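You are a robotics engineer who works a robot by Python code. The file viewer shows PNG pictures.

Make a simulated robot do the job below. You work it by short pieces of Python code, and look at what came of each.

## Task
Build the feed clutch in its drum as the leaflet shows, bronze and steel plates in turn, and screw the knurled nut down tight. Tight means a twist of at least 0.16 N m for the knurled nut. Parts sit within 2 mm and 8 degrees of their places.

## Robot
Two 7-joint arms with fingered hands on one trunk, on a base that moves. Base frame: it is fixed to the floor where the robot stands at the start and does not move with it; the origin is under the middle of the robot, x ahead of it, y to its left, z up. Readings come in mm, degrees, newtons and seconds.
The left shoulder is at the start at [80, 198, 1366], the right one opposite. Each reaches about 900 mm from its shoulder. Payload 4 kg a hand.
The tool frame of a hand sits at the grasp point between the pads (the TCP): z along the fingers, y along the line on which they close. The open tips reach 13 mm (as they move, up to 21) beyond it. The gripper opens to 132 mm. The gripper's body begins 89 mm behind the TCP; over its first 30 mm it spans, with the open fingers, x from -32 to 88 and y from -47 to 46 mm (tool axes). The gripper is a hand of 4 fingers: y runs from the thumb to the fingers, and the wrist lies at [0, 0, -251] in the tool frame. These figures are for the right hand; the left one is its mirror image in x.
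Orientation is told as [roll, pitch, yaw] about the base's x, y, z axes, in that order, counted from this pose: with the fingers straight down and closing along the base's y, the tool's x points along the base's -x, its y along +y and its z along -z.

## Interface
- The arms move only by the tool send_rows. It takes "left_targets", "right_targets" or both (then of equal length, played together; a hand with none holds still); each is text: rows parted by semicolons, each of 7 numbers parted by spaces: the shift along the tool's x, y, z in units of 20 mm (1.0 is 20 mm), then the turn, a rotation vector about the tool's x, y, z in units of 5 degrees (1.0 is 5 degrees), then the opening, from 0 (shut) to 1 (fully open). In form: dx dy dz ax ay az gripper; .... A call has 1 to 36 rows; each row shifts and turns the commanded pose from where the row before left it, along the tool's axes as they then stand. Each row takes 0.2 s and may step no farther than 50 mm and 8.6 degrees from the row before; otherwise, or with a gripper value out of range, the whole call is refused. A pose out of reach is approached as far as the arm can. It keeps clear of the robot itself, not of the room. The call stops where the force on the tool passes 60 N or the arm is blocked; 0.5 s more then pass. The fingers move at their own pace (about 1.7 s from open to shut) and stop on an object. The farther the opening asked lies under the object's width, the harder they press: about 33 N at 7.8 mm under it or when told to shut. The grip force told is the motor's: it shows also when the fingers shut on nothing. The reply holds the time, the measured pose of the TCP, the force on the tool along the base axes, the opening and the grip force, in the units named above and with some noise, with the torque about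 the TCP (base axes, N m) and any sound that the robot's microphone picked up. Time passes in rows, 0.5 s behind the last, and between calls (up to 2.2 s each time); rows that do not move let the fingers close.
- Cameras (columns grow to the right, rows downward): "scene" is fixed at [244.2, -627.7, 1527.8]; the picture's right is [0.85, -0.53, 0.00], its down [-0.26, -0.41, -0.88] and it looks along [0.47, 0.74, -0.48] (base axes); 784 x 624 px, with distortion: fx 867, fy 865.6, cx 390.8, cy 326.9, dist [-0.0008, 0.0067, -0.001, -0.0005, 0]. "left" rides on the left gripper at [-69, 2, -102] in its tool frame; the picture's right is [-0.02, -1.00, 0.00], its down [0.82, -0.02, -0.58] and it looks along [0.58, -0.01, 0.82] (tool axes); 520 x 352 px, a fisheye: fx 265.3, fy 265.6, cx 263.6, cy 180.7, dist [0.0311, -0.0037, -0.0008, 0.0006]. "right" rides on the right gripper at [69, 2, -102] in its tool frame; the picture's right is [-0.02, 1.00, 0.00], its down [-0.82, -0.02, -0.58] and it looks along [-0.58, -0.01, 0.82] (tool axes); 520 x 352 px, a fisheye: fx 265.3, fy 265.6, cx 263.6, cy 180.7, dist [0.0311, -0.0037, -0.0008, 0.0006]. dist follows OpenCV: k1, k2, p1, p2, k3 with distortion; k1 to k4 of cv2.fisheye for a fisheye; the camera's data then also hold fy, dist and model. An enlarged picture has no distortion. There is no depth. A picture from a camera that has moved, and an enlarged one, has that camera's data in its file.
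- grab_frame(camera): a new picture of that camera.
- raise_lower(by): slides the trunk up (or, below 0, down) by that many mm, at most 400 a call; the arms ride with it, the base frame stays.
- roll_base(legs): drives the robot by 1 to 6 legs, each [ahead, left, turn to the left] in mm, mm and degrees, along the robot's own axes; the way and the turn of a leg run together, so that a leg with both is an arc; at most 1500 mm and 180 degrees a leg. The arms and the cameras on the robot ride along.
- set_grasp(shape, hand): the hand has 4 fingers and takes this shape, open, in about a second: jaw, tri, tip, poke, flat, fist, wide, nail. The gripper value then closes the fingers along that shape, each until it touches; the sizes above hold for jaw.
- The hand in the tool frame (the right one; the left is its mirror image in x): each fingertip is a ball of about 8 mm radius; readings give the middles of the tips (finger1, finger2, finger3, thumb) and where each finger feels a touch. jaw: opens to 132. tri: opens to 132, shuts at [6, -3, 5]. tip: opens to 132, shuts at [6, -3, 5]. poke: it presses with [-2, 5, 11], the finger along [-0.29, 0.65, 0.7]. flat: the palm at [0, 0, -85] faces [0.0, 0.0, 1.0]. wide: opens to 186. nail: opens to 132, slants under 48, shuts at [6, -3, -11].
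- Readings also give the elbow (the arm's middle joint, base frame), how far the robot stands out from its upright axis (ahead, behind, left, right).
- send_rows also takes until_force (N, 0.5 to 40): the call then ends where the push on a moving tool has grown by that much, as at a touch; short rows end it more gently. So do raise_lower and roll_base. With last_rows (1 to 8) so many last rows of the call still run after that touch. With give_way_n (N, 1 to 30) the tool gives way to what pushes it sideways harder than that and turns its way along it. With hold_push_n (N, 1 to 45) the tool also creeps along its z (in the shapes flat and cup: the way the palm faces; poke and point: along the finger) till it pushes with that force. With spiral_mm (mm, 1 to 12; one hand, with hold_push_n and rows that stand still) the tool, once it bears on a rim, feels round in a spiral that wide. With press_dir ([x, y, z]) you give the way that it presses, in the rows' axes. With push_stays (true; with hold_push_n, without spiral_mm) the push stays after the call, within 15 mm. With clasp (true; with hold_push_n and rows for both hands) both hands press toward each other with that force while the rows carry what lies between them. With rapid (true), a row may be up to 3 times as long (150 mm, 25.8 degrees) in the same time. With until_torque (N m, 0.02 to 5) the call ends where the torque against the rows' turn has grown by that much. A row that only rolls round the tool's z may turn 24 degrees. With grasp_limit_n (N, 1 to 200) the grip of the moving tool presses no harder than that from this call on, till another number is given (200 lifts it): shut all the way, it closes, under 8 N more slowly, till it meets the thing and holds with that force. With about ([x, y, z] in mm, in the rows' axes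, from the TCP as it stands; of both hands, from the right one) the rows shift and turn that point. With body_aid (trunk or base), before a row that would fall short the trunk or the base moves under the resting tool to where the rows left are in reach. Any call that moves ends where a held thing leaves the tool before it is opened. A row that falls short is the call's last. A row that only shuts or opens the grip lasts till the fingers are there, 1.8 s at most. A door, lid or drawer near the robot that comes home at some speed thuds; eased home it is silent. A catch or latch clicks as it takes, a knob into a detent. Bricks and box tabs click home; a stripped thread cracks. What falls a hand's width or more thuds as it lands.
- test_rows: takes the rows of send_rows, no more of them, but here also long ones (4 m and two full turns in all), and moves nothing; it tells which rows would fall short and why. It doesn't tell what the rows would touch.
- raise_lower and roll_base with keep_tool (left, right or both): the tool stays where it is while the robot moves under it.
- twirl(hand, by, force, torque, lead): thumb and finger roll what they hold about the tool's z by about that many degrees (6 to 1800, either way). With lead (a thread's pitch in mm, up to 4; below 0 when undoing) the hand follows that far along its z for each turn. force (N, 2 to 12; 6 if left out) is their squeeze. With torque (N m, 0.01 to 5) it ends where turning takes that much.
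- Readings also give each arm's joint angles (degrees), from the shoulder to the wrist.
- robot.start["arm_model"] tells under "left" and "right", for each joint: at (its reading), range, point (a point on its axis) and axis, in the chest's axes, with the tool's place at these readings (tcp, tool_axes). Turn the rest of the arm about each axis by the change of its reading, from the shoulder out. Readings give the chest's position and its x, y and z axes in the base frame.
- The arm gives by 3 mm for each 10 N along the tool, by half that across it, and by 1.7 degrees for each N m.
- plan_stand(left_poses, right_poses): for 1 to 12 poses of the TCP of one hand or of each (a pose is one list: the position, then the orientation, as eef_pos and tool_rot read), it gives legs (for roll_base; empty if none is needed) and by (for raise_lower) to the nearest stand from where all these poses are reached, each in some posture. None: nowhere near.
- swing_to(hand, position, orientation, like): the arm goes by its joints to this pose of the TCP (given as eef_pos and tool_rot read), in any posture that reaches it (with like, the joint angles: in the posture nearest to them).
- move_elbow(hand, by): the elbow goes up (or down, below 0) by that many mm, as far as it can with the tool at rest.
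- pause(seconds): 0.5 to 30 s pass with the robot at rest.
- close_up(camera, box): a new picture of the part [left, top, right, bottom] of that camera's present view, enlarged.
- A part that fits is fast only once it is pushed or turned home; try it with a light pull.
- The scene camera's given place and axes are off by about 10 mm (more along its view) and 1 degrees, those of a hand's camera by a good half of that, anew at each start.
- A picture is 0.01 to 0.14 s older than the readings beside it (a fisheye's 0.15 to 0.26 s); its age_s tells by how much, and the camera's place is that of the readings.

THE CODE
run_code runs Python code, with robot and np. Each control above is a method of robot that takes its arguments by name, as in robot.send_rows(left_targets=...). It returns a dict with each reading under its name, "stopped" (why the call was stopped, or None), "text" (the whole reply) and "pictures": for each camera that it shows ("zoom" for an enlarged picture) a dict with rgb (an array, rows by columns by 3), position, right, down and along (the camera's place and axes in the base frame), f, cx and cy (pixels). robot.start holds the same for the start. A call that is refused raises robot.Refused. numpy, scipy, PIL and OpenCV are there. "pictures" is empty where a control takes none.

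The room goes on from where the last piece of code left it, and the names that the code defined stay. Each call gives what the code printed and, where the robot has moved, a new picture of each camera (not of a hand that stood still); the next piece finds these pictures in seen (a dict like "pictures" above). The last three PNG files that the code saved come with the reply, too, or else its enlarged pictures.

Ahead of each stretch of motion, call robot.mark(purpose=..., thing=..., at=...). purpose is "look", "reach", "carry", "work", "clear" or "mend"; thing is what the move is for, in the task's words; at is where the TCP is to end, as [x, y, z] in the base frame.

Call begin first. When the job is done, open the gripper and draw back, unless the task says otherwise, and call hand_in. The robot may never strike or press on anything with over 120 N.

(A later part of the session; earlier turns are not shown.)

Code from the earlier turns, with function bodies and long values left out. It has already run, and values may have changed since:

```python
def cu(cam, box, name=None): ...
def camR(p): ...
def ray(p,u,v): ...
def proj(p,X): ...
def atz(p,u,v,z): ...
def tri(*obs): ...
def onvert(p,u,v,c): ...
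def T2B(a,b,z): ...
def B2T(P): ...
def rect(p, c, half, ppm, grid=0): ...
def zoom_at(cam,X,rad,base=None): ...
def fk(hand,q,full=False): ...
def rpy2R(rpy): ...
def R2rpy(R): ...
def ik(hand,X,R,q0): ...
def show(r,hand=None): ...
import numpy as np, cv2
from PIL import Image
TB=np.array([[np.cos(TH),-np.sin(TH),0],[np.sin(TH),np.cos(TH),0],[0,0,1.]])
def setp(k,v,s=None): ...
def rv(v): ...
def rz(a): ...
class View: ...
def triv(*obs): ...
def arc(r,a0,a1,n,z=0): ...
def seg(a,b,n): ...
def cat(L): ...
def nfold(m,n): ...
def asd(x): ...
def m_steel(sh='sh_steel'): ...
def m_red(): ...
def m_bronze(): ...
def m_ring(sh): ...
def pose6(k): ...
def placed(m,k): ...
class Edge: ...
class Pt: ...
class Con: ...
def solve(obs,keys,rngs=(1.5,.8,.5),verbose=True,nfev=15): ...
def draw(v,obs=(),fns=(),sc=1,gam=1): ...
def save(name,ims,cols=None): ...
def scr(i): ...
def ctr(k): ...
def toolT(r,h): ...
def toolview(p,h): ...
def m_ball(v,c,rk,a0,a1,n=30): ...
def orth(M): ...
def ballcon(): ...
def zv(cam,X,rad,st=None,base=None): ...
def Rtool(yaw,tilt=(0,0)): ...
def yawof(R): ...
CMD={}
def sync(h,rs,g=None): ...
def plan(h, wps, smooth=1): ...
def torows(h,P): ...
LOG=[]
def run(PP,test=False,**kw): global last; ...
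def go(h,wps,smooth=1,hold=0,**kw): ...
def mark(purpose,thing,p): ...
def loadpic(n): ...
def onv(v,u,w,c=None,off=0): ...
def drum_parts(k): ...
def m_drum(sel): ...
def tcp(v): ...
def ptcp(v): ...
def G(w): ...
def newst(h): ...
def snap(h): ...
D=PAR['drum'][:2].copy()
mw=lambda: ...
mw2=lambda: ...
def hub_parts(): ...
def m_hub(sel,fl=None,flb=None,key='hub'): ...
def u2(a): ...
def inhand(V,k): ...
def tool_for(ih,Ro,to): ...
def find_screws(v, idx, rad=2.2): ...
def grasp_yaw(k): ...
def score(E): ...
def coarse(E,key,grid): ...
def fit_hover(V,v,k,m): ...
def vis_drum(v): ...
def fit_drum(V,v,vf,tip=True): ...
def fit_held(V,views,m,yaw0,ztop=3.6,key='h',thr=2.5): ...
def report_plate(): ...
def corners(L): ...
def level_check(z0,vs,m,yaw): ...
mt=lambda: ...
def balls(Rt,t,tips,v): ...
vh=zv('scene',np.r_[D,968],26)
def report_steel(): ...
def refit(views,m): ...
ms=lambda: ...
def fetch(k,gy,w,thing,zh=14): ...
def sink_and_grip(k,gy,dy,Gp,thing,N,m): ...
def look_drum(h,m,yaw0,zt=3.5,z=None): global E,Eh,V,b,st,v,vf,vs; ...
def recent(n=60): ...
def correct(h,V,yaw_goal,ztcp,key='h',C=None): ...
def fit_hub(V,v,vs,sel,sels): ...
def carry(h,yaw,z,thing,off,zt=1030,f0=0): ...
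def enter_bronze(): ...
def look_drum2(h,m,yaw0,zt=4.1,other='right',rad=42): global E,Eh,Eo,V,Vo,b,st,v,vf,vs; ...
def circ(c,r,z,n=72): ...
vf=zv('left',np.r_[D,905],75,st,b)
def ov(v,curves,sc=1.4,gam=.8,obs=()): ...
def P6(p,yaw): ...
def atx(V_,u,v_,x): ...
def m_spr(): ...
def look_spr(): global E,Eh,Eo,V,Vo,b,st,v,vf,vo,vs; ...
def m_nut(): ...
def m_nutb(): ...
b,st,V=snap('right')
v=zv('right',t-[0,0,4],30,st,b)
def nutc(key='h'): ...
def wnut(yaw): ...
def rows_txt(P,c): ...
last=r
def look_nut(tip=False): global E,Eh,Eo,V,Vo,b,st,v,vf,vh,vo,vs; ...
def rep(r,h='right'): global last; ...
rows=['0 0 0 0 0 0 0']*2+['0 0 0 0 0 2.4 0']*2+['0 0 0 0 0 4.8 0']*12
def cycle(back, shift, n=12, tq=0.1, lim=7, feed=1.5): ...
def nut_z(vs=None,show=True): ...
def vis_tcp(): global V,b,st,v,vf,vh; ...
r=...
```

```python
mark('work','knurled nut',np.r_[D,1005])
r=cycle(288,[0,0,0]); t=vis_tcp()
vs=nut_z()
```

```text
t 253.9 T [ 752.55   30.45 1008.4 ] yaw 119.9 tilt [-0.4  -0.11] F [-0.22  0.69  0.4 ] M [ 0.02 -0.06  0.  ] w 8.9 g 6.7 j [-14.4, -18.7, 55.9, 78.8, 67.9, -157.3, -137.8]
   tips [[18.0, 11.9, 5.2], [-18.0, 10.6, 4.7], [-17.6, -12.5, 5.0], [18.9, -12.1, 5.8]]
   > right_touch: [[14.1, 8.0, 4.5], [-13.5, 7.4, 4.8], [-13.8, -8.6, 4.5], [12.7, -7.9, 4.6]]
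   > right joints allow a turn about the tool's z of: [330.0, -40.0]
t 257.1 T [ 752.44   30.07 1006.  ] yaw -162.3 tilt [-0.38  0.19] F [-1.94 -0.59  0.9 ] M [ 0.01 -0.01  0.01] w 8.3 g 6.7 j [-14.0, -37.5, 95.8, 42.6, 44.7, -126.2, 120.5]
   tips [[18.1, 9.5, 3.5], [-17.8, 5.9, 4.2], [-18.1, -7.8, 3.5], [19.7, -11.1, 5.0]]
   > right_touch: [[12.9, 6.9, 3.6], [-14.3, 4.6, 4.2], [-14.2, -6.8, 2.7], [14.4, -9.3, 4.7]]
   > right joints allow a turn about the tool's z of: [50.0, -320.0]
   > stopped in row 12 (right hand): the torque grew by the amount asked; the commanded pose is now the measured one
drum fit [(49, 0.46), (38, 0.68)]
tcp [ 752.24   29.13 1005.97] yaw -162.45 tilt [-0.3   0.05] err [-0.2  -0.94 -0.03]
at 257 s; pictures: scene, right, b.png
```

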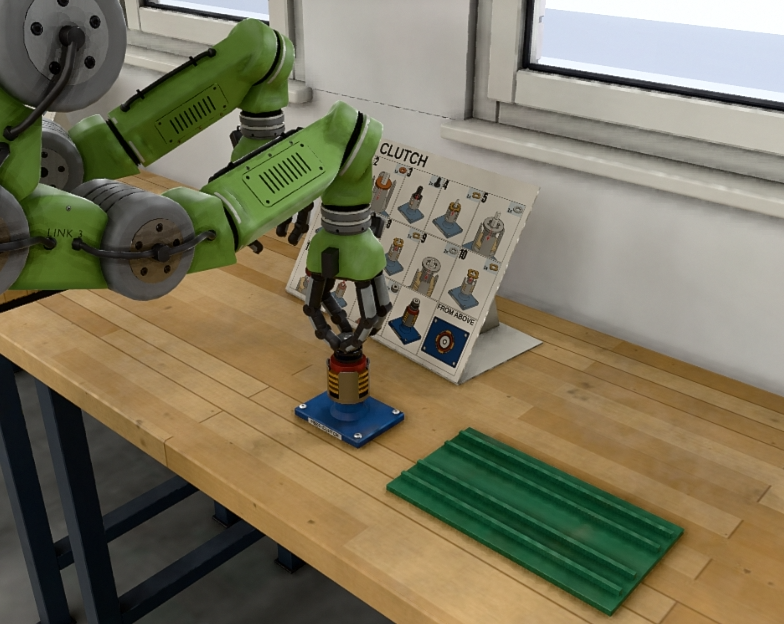

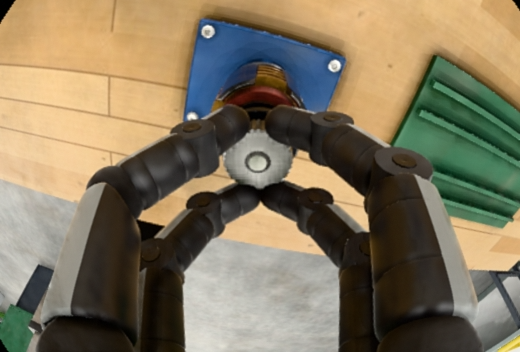

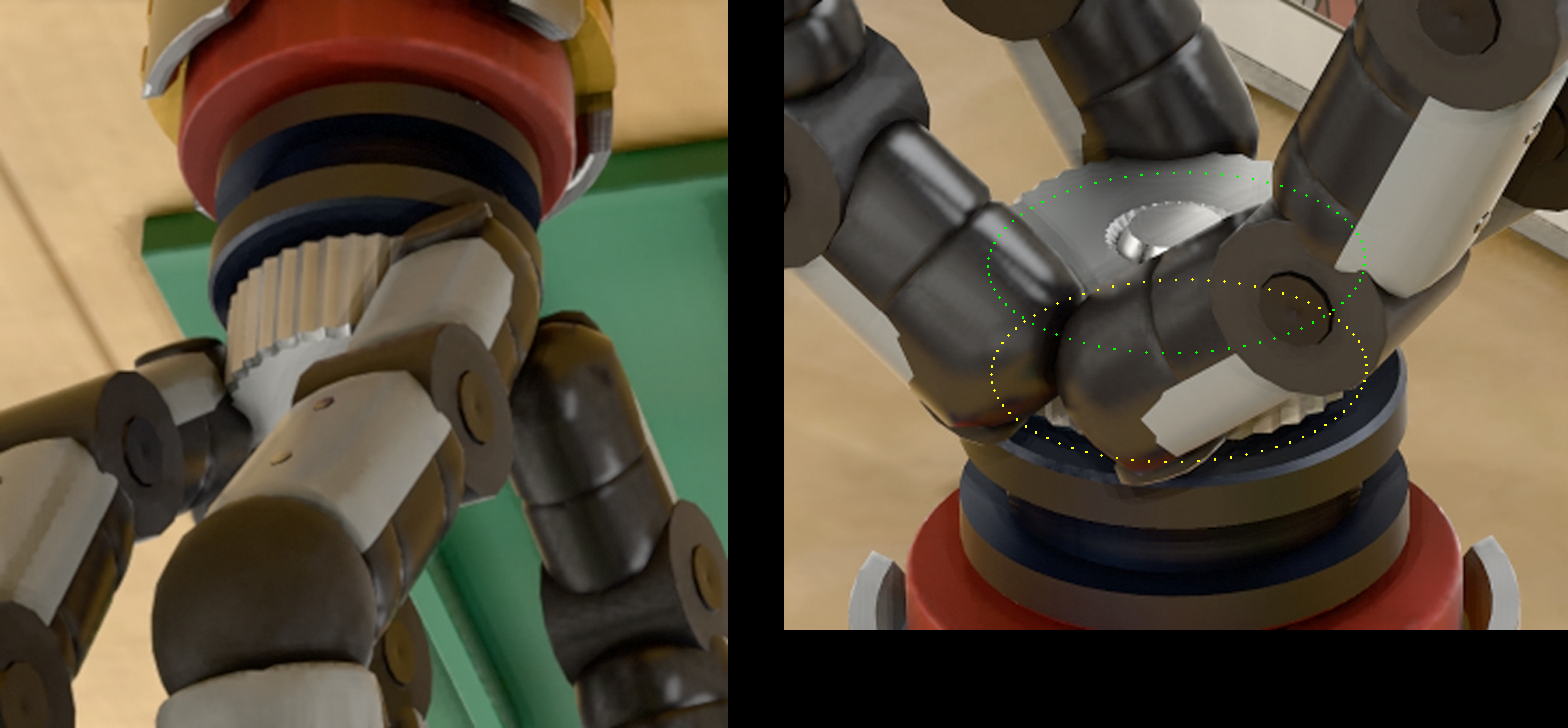

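```python
mark('work','knurled nut',np.r_[D,1004.5])
r=cycle(262,[.6,.7,-.3],n=0)
def stroke(deg,step,tq,feed=1.5):
    n=int(round(deg/step)); rows=['0 0 %.4f 0 0 %.3f 0'%(feed*step/360/20,step/5)]*n
    return rep(robot.send_rows(right_targets='; '.join(rows),until_torque=tq))
r=stroke(240,15,0.13); t=vis_tcp()
vs=nut_z()
```

```text
t 261.8 T [ 754.66   31.3  1005.7 ] yaw 99.6 tilt [-0.25  0.26] F [ 2.49 -1.13 -0.6 ] M [-0.06 -0.04  0.04] w 2.8 g 4.7 j [-14.0, -22.3, 62.6, 73.0, 62.0, -150.0, -124.0]
   tips [[18.1, 12.0, 5.6], [-18.1, 14.0, 5.0], [-17.8, -14.4, 5.4], [19.5, -8.9, 6.9]]
   > right_touch: [[11.4, 7.7, 5.4], [-13.4, 11.2, 5.3], [-12.5, -11.0, 6.4], [13.7, -7.0, 7.8]]
   > right joints allow a turn about the tool's z of: [310.0, -60.0]
t 262.8 T [ 753.15   29.65 1004.9 ] yaw 86.2 tilt [-0.29  0.12] F [ 0.42 -1.06  0.6 ] M [0.03 0.01 0.19] w 2.9 g 6.3 j [-14.2, -24.2, 65.7, 70.5, 59.3, -147.0, -112.9]
   tips [[18.2, 7.7, 4.6], [-18.0, 11.0, 5.5], [-18.9, -10.5, 4.9], [19.3, -6.7, 5.2]]
   > right_touch: [[14.8, 5.9, 6.0], [-13.4, 6.9, 5.1], [-14.2, -9.2, 6.1], [13.4, -6.7, 4.2]]
   > right joints allow a turn about the tool's z of: [290.0, -70.0]
   > stopped in row 3 (right hand): the torque grew by the amount asked; the commanded pose is now the measured one
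drum fit [(46, 0.48), (23, 0.87)]
tcp [ 753.27   29.04 1003.32] yaw 86.15 tilt [-0.2  -0.11] err [ 0.12 -0.61 -1.58]
at 263 s; pictures: scene, right, b.png
```

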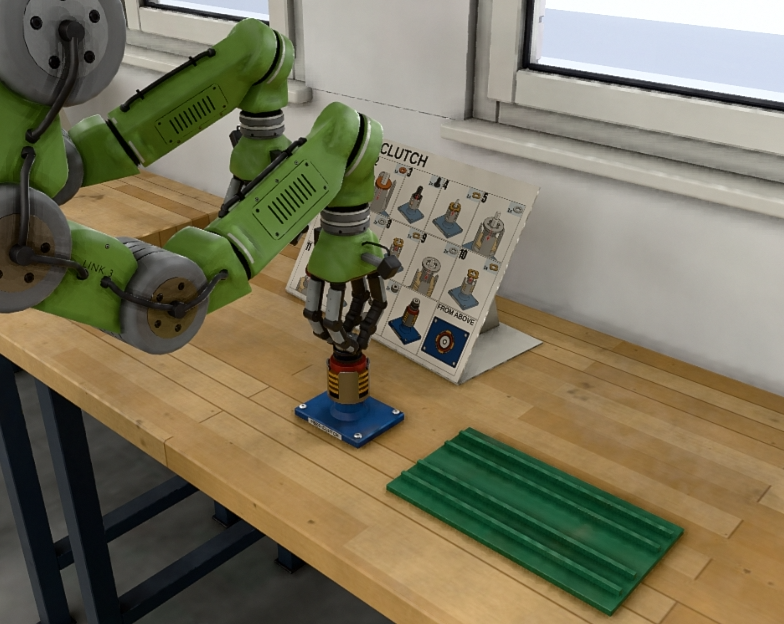

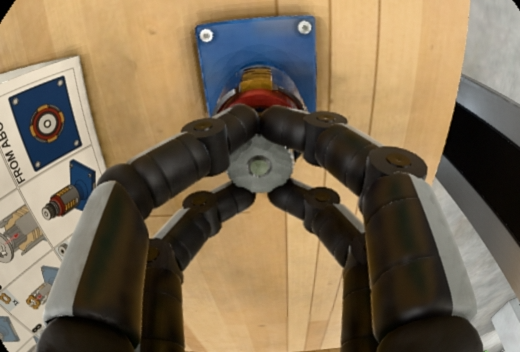

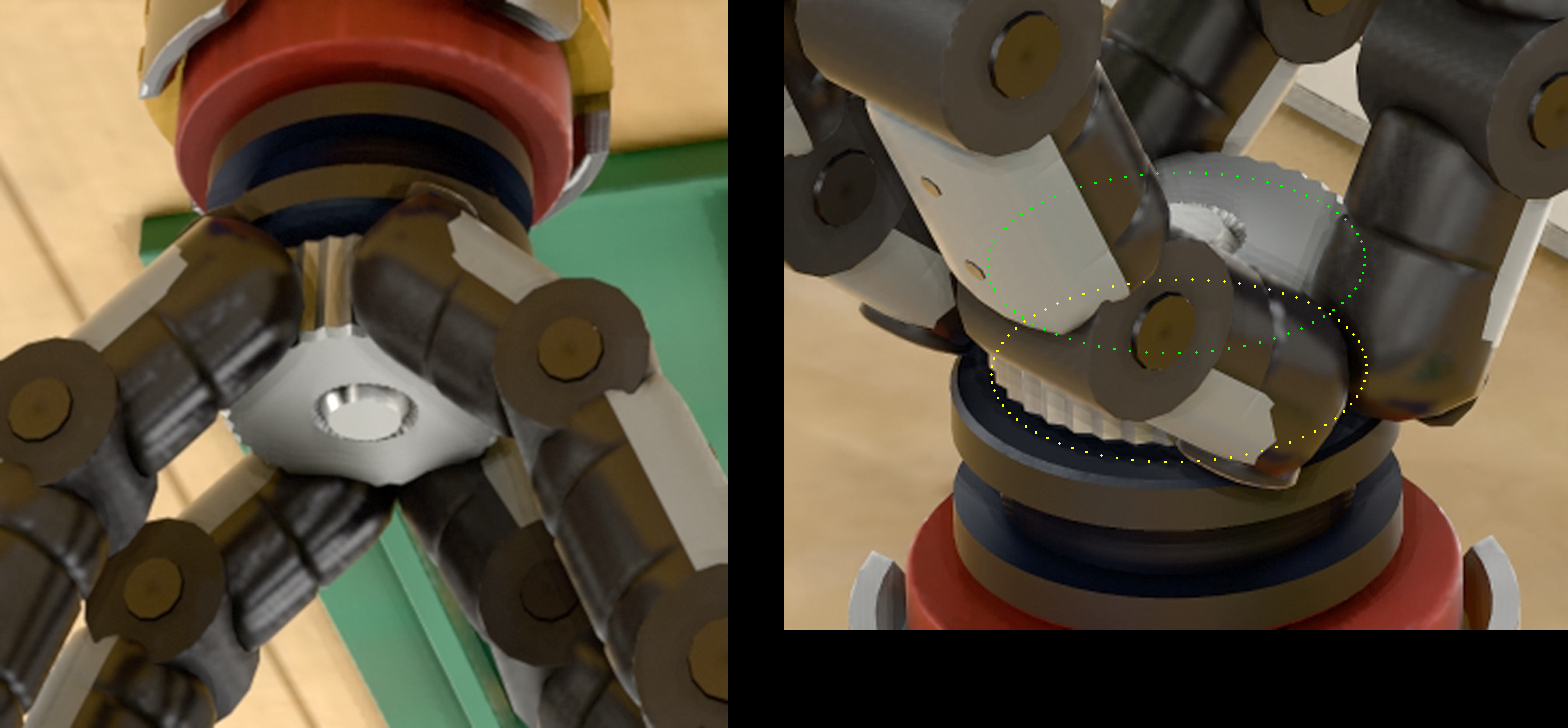

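```python
bl=robot.grab_frame(camera='left')['pictures']['left']; Image.fromarray(bl['rgb']).resize((1040,704)).save('a.png')
a=cu('left',[380,90,416,126]); 
Image.fromarray(np.rot90(a['rgb'])).resize((780,780)).save('b.png')
a=cu('scene',[385,292,425,350]); Image.fromarray(a['rgb']).save('c.png')
```

```text
at 263 s; pictures: a.png, b.png, c.png
```

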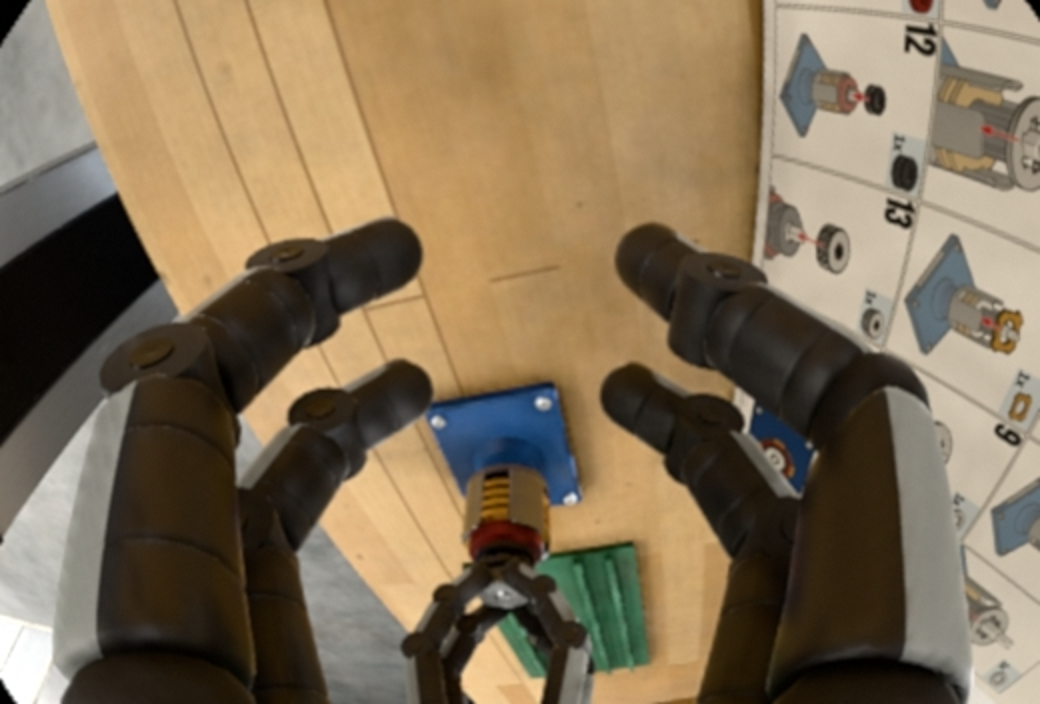

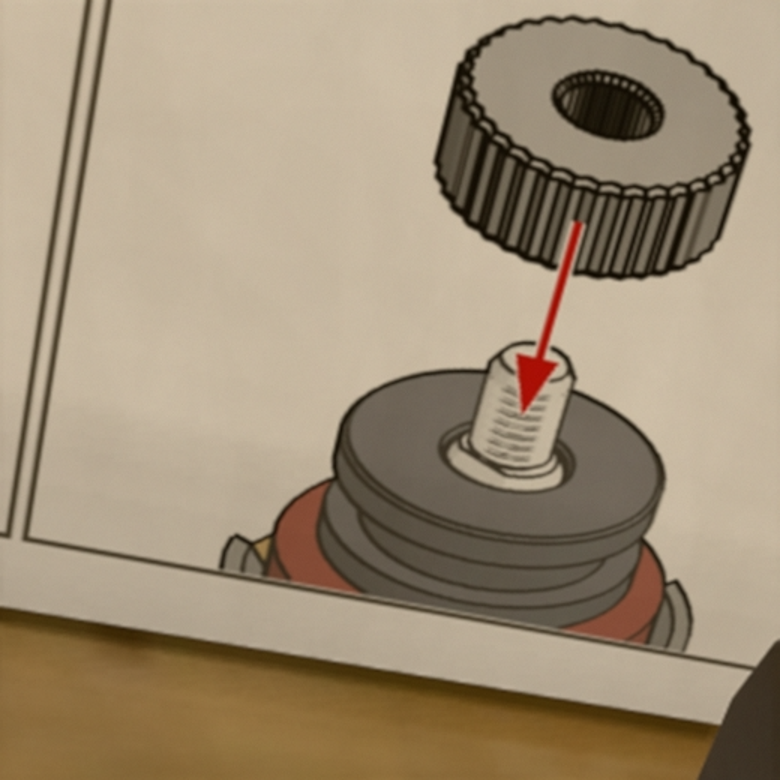

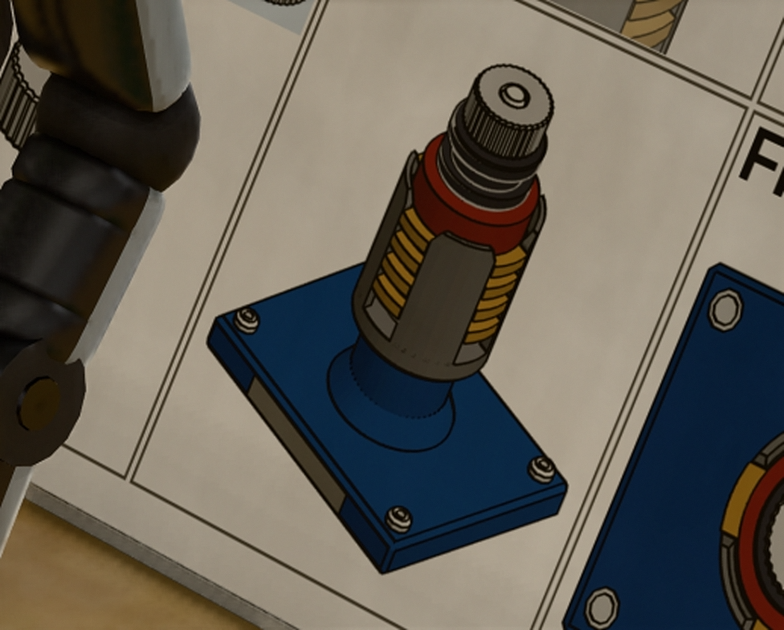

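```python
im0=zv('scene',np.r_[D,997],24); 
mark('work','knurled nut',np.r_[D,1004])
rows=['0 0 -0.004 0 0 0.4 0']*3+['0 0 0 0 0 0.4 0']*11
r=rep(robot.send_rows(right_targets='; '.join(rows),until_torque=0.10,grasp_limit_n=15))
im1=zv('scene',np.r_[D,997],24)
save('b.png',[ov(im0,[],sc=1),ov(im1,[],sc=1)])
```

```text
t 263.5 T [ 752.74   29.67 1004.4 ] yaw 85.1 tilt [-0.5   0.04] F [-0.7  -0.63 -0.2 ] M [-0.01  0.02  0.24] w 1.9 g 15.0 j [-14.2, -24.2, 66.2, 69.8, 59.4, -147.0, -111.9]
   tips [[17.5, 6.7, 4.1], [-18.4, 9.4, 3.9], [-18.4, -10.1, 5.0], [20.1, -1.2, 2.8]]
   > right_touch: [[14.4, 5.2, 7.2], [-14.7, 6.8, 3.9], [-13.5, -8.5, 6.5], [16.1, -1.3, 1.6]]
   > right joints allow a turn about the tool's z of: [290.0, -70.0]
   > stopped in row 2 (right hand): the torque grew by the amount asked; the commanded pose is now the measured one
at 264 s; pictures: scene, b.png
```

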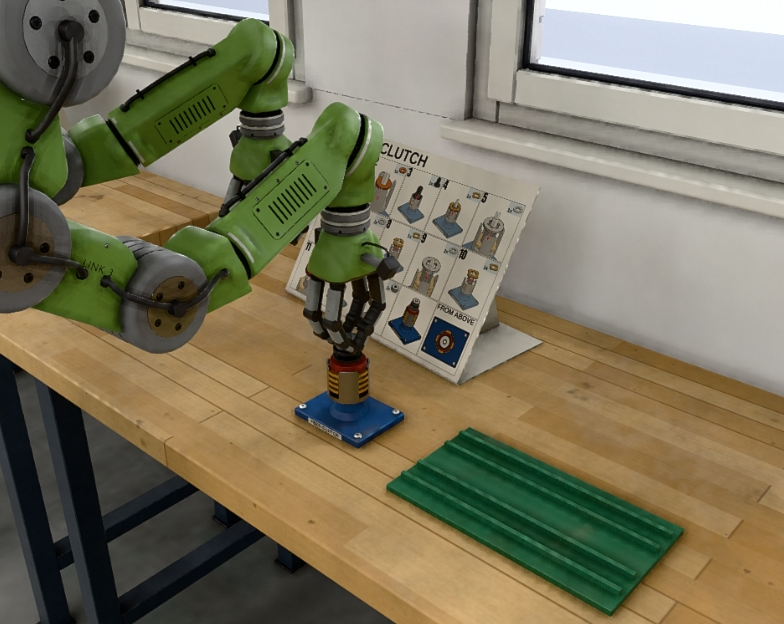

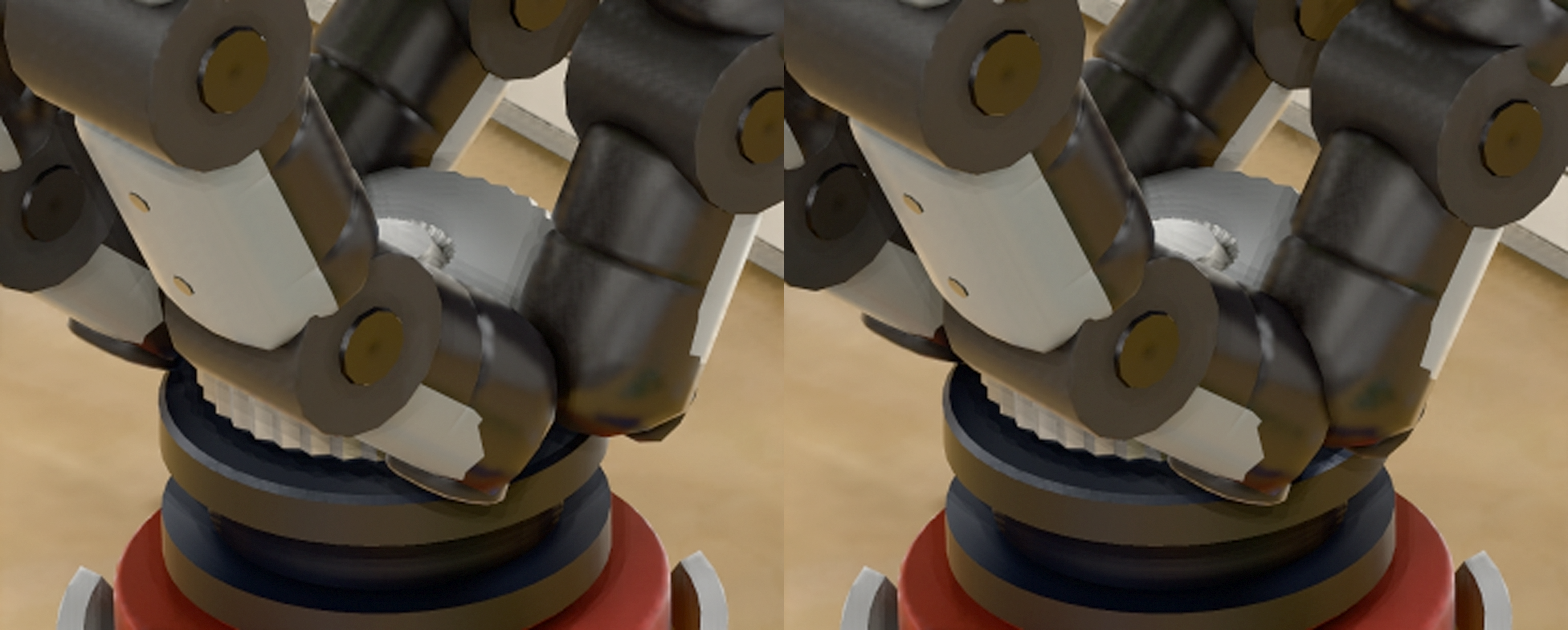

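```python
import cv2
from scipy.ndimage import map_coordinates
def knurl(v_,z,a0,a1):
    a=np.radians(np.arange(a0,a1,.1)); out=0
    for zz in z:
        uv=v_.proj(np.c_[D[0]+15.4*np.cos(a),D[1]+15.4*np.sin(a),np.full(len(a),zz)]); out=out+map_coordinates(v_.rgb.astype(float).mean(2),[uv[:,1],uv[:,0]],order=1)
    return out/len(z)
k0=knurl(im0,[993,993.5,994],170,222); k1=knurl(im1,[993,993.5,994],170,222)
from scipy.ndimage import gaussian_filter1d as gf
k0=k0-gf(k0,50); k1=k1-gf(k1,50)
cc=[np.dot(k0[60:-60],np.roll(k1,s)[60:-60]) for s in range(-50,51)]; print('turn deg (cw +)',(np.argmax(cc)-50)*.1)
a=cu('scene',[400,294,418,314]); Image.fromarray(a['rgb']).save('c.png')
bo,sto,Vo=snap('left'); vo=zv('left',np.r_[D,997],22,sto,bo); Image.fromarray(vo.rgb).resize((780,780)).save('a.png')
```

```text
turn deg (cw +) 0.1
at 264 s; pictures: c.png, a.png
```

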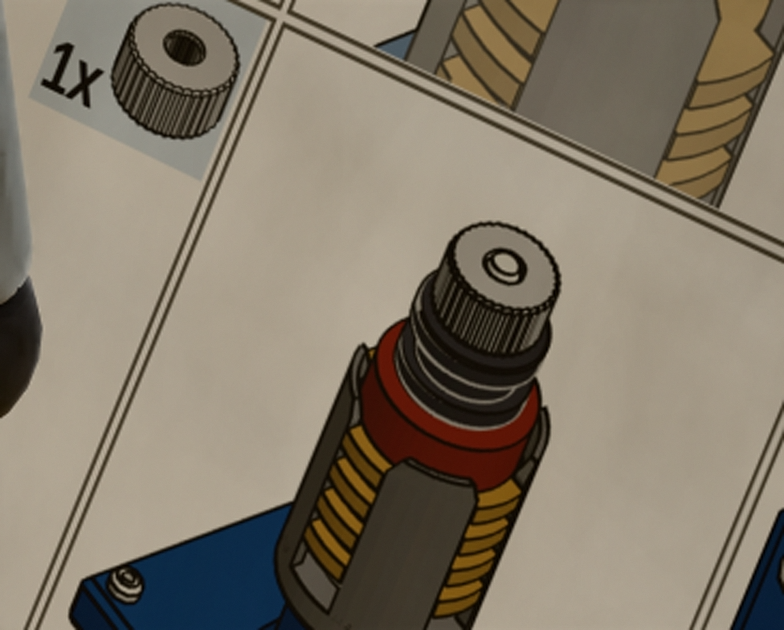

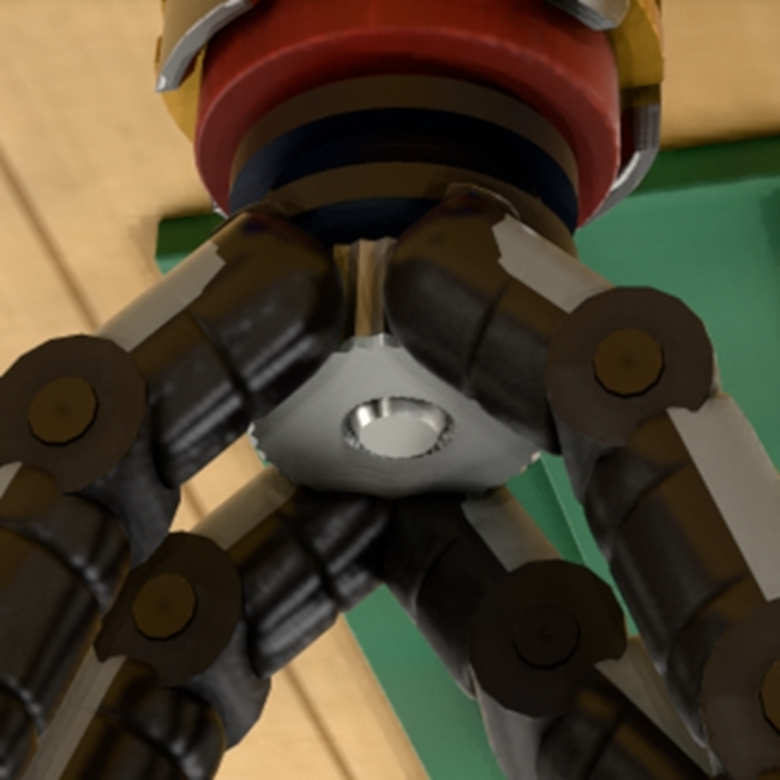

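```python
g_=robot.grab_frame(camera='right'); print([k for k in g_ if 'moment' in k or 'force' in k])
r=rep(robot.pause(seconds=0.5))
```

```text
[]
t 264.0 T [ 752.74   29.67 1004.4 ] yaw 85.0 tilt [-0.6   0.05] F [-0.16  0.88  0.9 ] M [ 0.01 -0.    0.27] w 2.2 g 14.7 j [-14.2, -24.2, 66.2, 69.8, 59.4, -147.0, -111.8]
   tips [[17.5, 6.7, 4.1], [-18.4, 9.4, 3.9], [-18.4, -10.1, 5.0], [20.8, -1.9, 2.3]]
   > right_mean force: [-1.56, 0.24, -0.16]
   > right_touch: [[14.0, 4.6, 7.0], [-16.0, 6.4, 4.4], [-14.0, -8.8, 5.8], [16.0, -0.4, 2.4]]
at 264 s; pictures: scene
```

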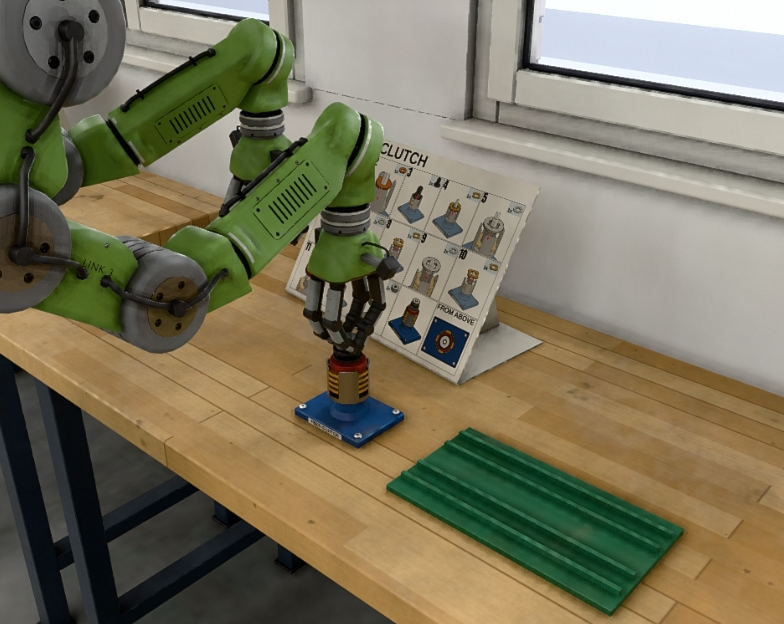

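```python
mark('clear','knurled nut',np.r_[D,1005])
r=rep(robot.send_rows(right_targets='0 0 0 0 0 0 %.3f'%G(40)))
im2=zv('scene',np.r_[D,997],24)
k2=knurl(im2,[993,993.5,994],170,222); k2=k2-gf(k2,50)
cc=[np.dot(k1[60:-60],np.roll(k2,s)[60:-60]) for s in range(-50,51)]; print('turn deg (cw +)',(np.argmax(cc)-50)*.1)
save('b.png',[ov(im1,[],sc=1),ov(im2,[],sc=1)])
```

```text
t 265.7 T [ 753.38   29.38 1004.6 ] yaw 84.3 tilt [-0.4   0.04] F [0.06 0.19 0.4 ] M [-0.05  0.02 -0.01] w 40.4 g 0.0 j [-14.1, -24.2, 66.2, 69.8, 59.3, -146.7, -111.4]
   tips [[17.9, 28.0, 5.0], [-18.4, 27.7, 5.9], [-18.1, -27.5, 4.8], [19.1, -28.2, 5.5]]
   > right_mean force: [-0.7, 0.1, -0.59]
   > right joints allow a turn about the tool's z of: [290.0, -70.0]
turn deg (cw +) -4.2
at 266 s; pictures: scene, right, b.png
```

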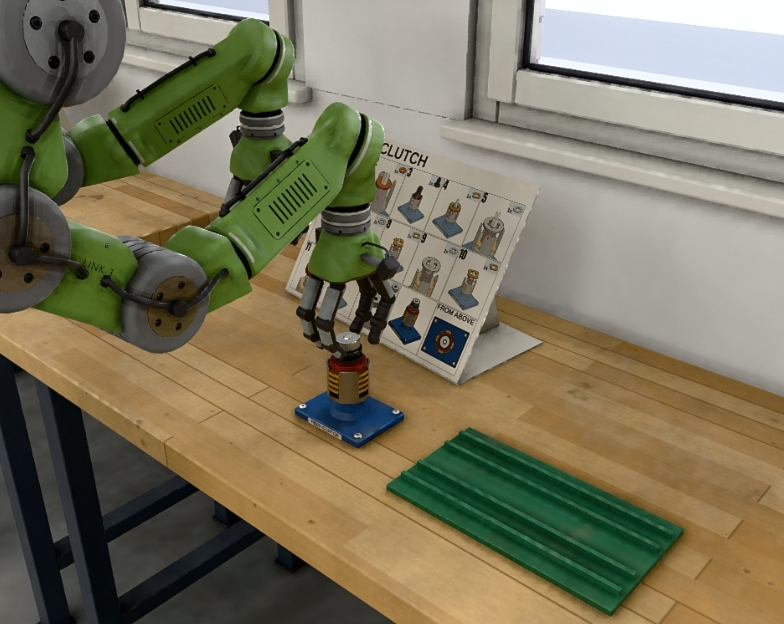

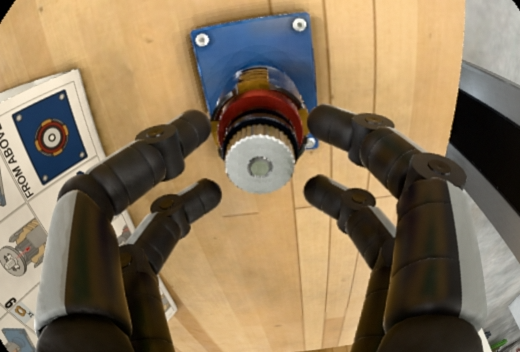

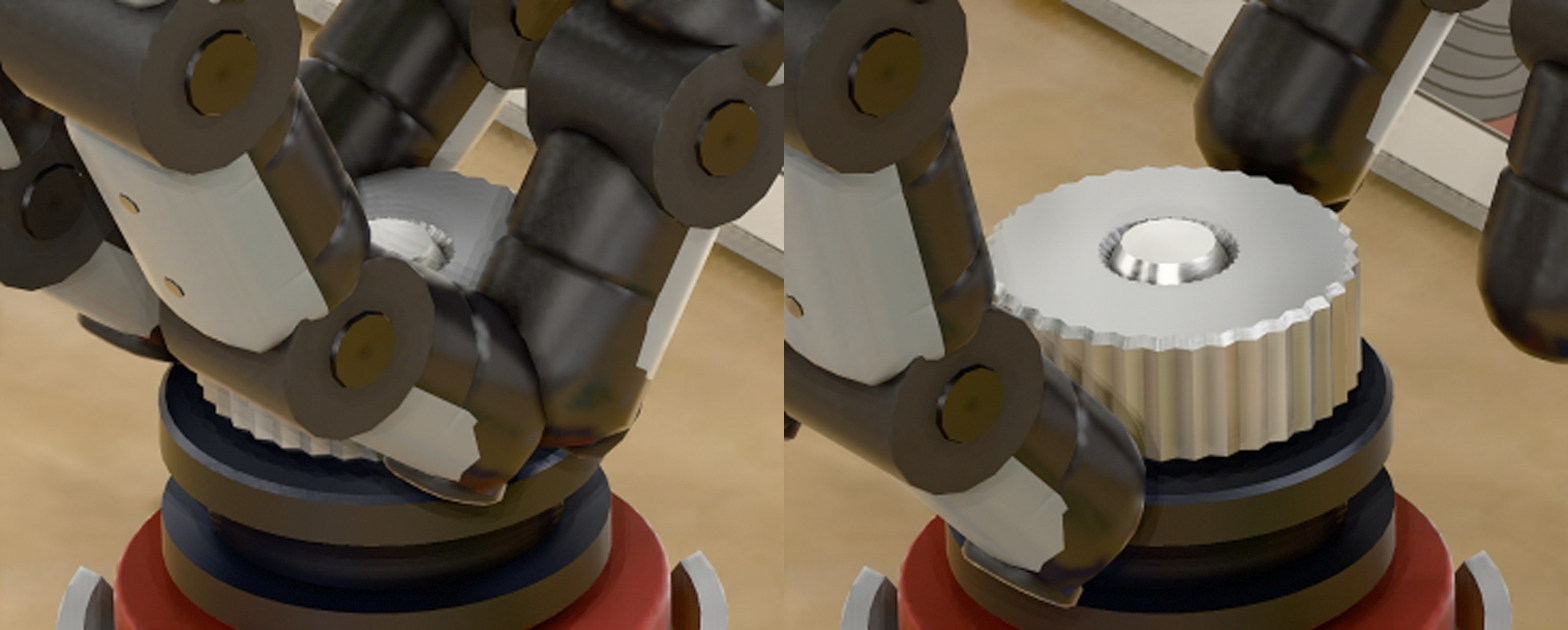

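```python
vo_before=vo; vo2=zv('left',np.r_[D,997],22,sto,bo)
A=np.array(Image.fromarray(vo_before.rgb).resize((780,780)))[200:400,280:460]; B=np.array(Image.fromarray(vo2.rgb).resize((780,780)))[200:400,280:460]
up=lambda x,s: np.array(Image.fromarray(x).resize((x.shape[1]*s,x.shape[0]*s),Image.BICUBIC))
Image.fromarray(np.vstack([up(A[20:150],4),up(B[20:150],4)])).save('a.png')
Image.fromarray(np.vstack([up(x.rgb[150:290,340:580],4)[:400] for x in (im0,im1,im2)])).save('b.png')
```

```text
at 266 s; pictures: a.png, b.png
```

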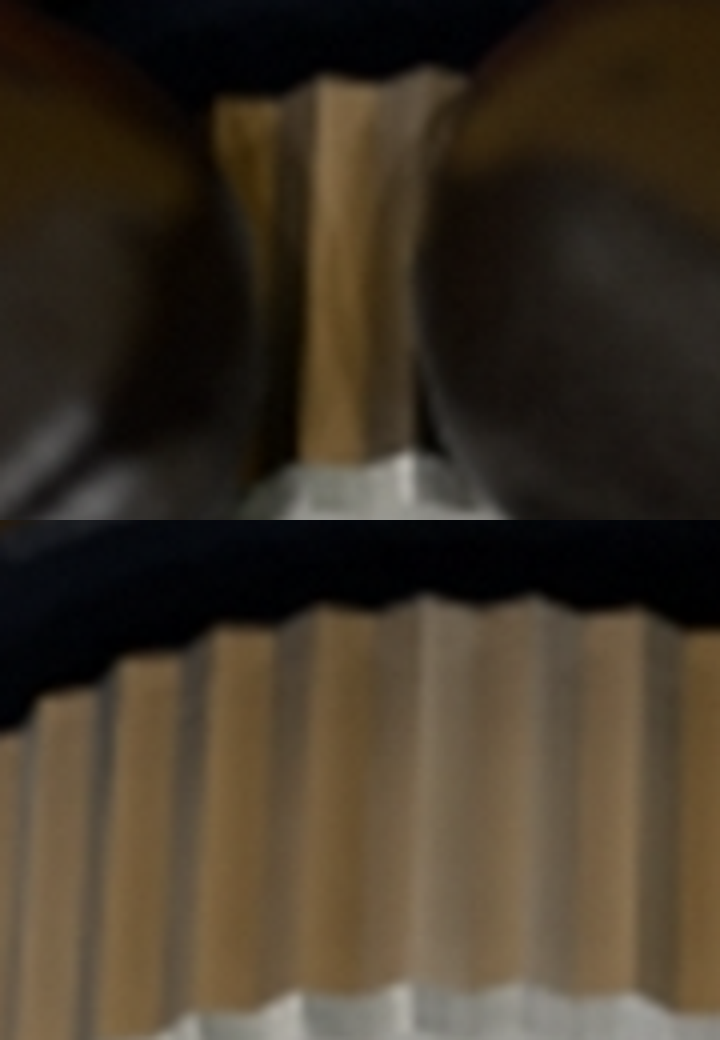

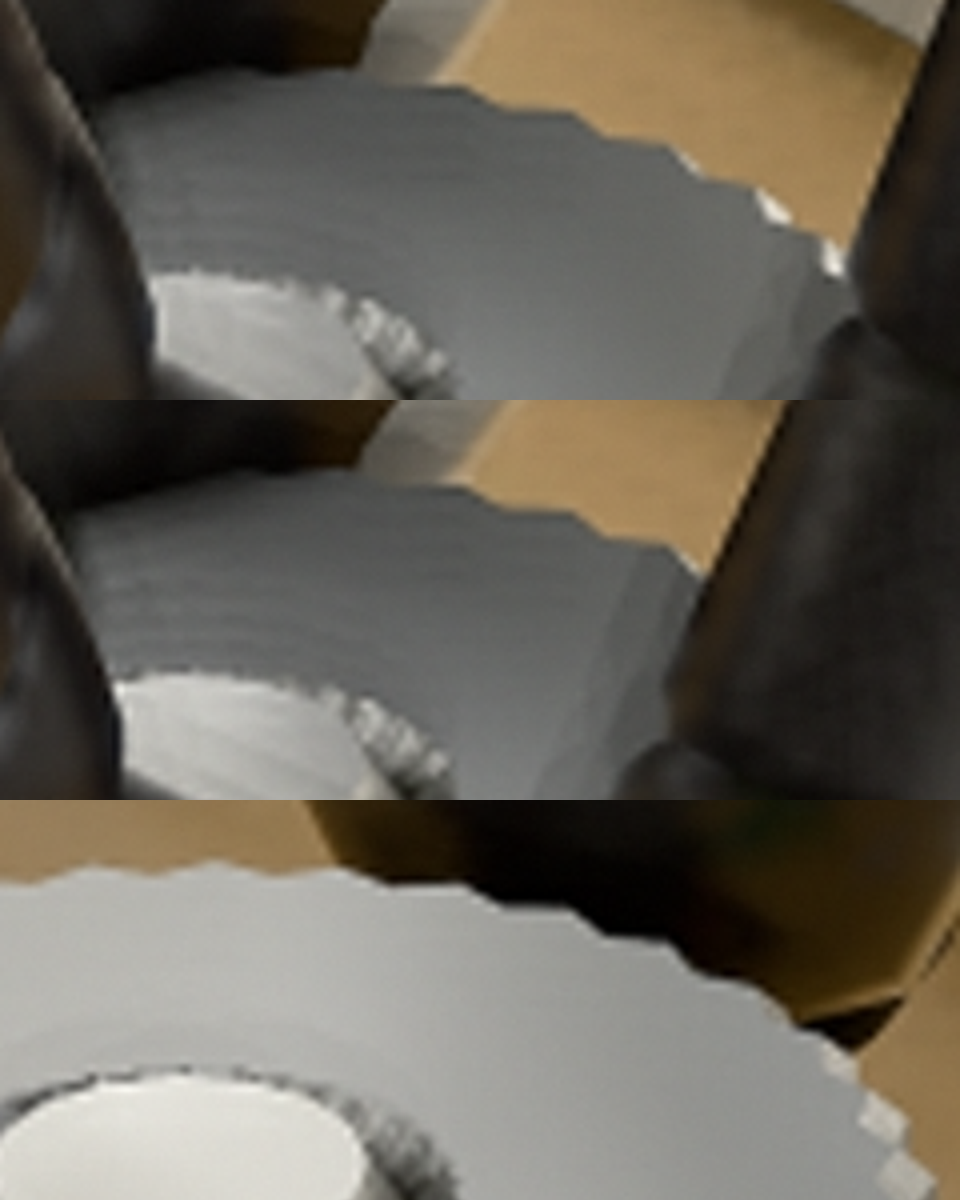

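```python
CMD['right']['g']=G(40); p=CMD['right']['p']
w=[(p+[0,0,30],None,G(50),15),(p+[4,-20,58],None,G(80),24),([775,-110,1080],None,G(110),34)]
mark('clear','knurled nut',[775,-110,1080])
t_=go('right',w,test=True)
if 'every row is in reach' in t_['text']: r=go('right',w,hold=1)
vs=zv('scene',np.r_[D,965],52); bo,sto,Vo=snap('left'); vo=zv('left',np.r_[D,965],52,sto,bo)
save('a.png',[ov(vo,[],gam=.9),ov(vs,[],sc=1,gam=.9)])
b,st,V=snap('right'); v=zv('right',np.r_[D,965],55,st,b); Image.fromarray(v.rgb).resize((780,780)).save('b.png')
```

```text
9 rows: every row is in reach
right fingertips at the last pose, as now bent (base frame): [[751.0, 86.0, 1075.0], [744.0, 122.0, 1074.0], [799.0, 132.0, 1074.0], [806.0, 95.0, 1074.0]]
right n 10 t 268.2 T [ 775.83 -107.83 1079.7 ] yaw 84.30 err [ 0.83  2.17 -0.3 ] tilt [-0.49  0.15] F [-1.02  0.08 -0.8 ] M [-0.03 -0.   -0.01] w 108.1 g 0.1
   tips [[17.9, 63.4, 5.9], [-17.8, 63.2, 4.8], [-17.8, -62.5, 5.9], [19.0, -63.3, 5.5]]
   > right joints allow a turn about the tool's z of: [300.0, -50.0]
at 268 s; pictures: scene, right, a.png, b.png
```

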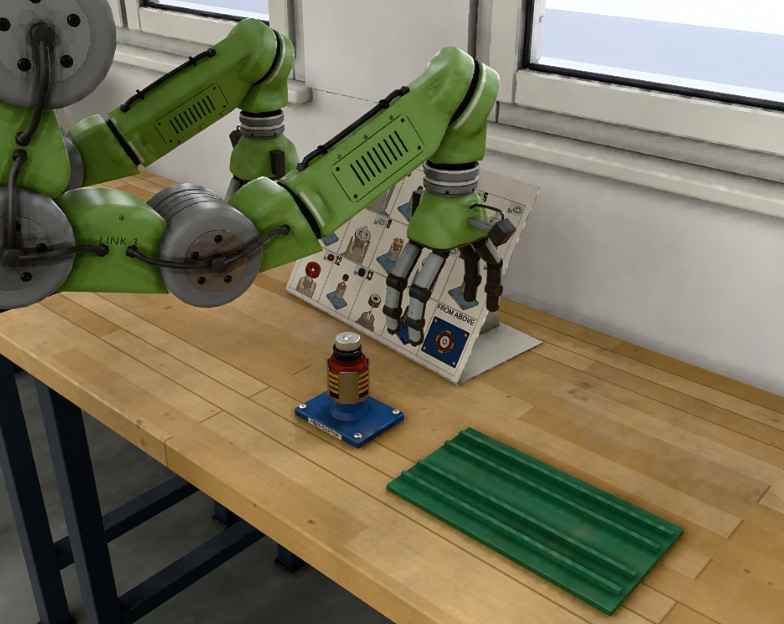

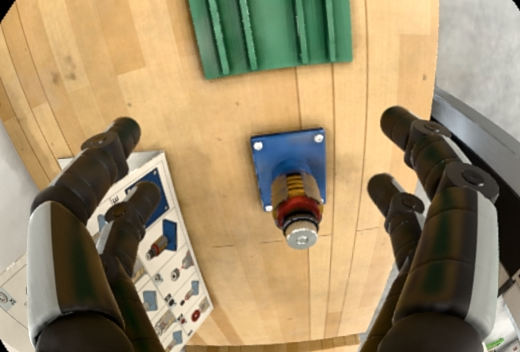

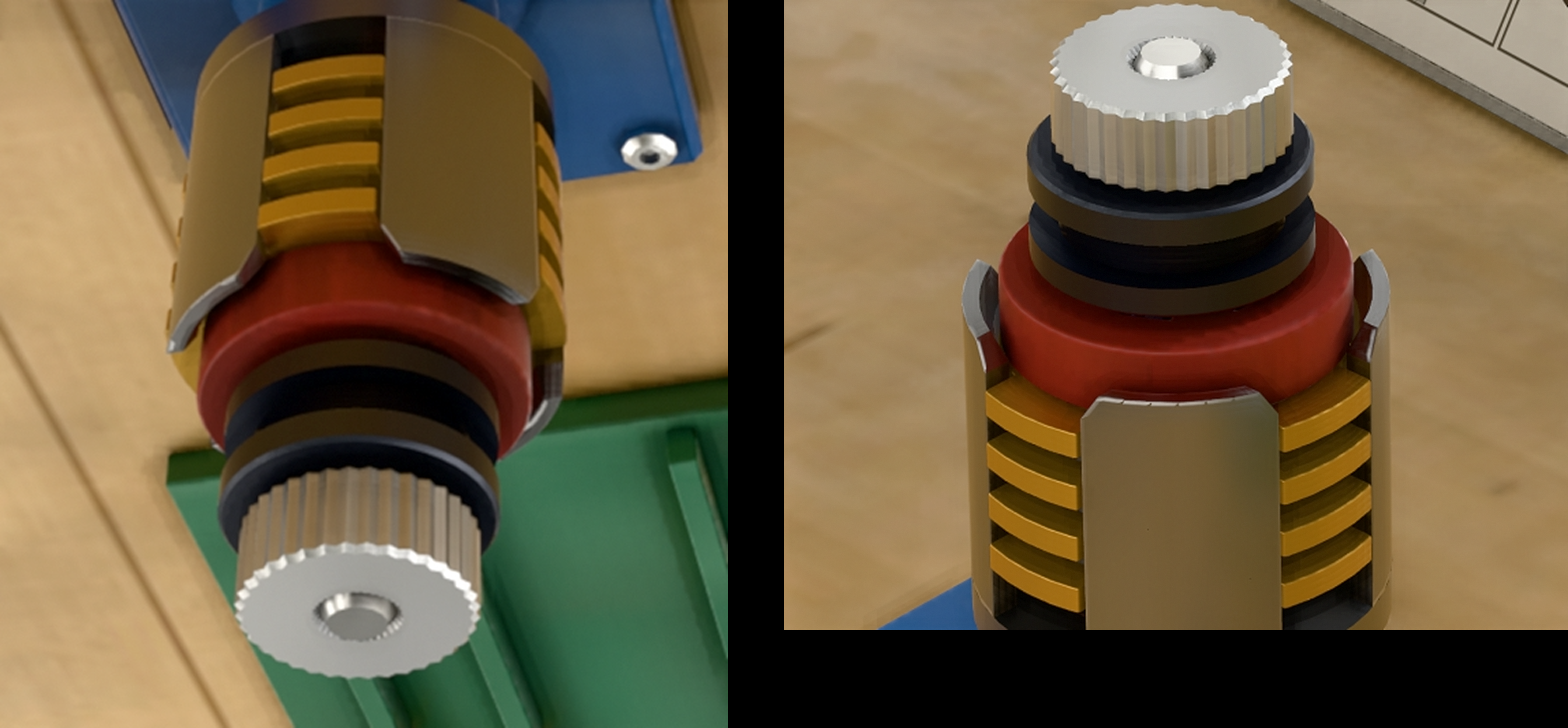

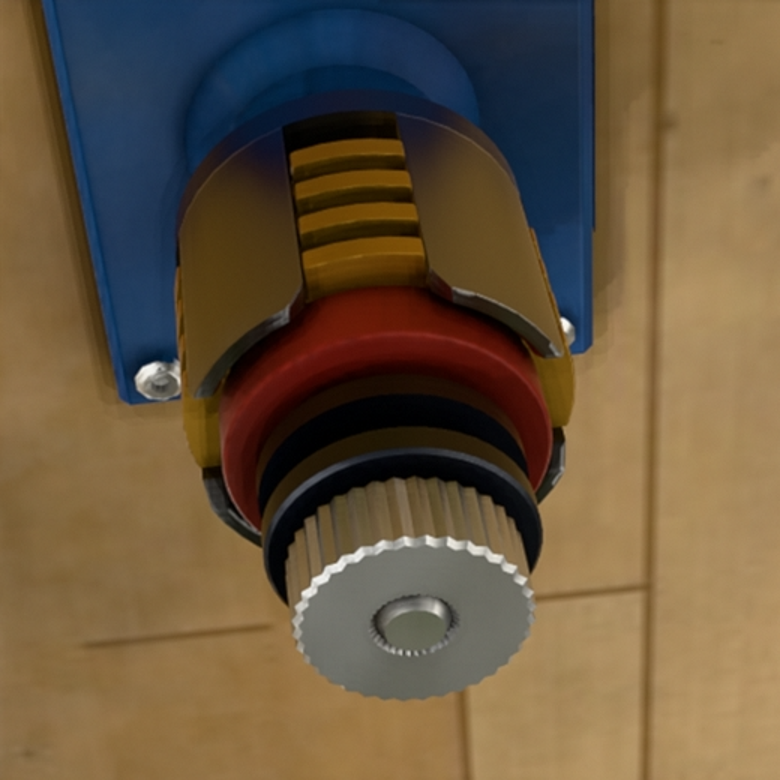

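```python
s0=robot.start['pictures']['scene']['rgb']; s1=robot.grab_frame(camera='scene')['pictures']['scene']['rgb']
Image.fromarray(np.hstack([s0,s1])).save('a.png')
Image.fromarray(((s0.astype(int)+s1)//2).astype(np.uint8)[120:624,260:720]).resize((920,1008)).save('b.png')
```

```text
at 268 s; pictures: a.png, b.png
```

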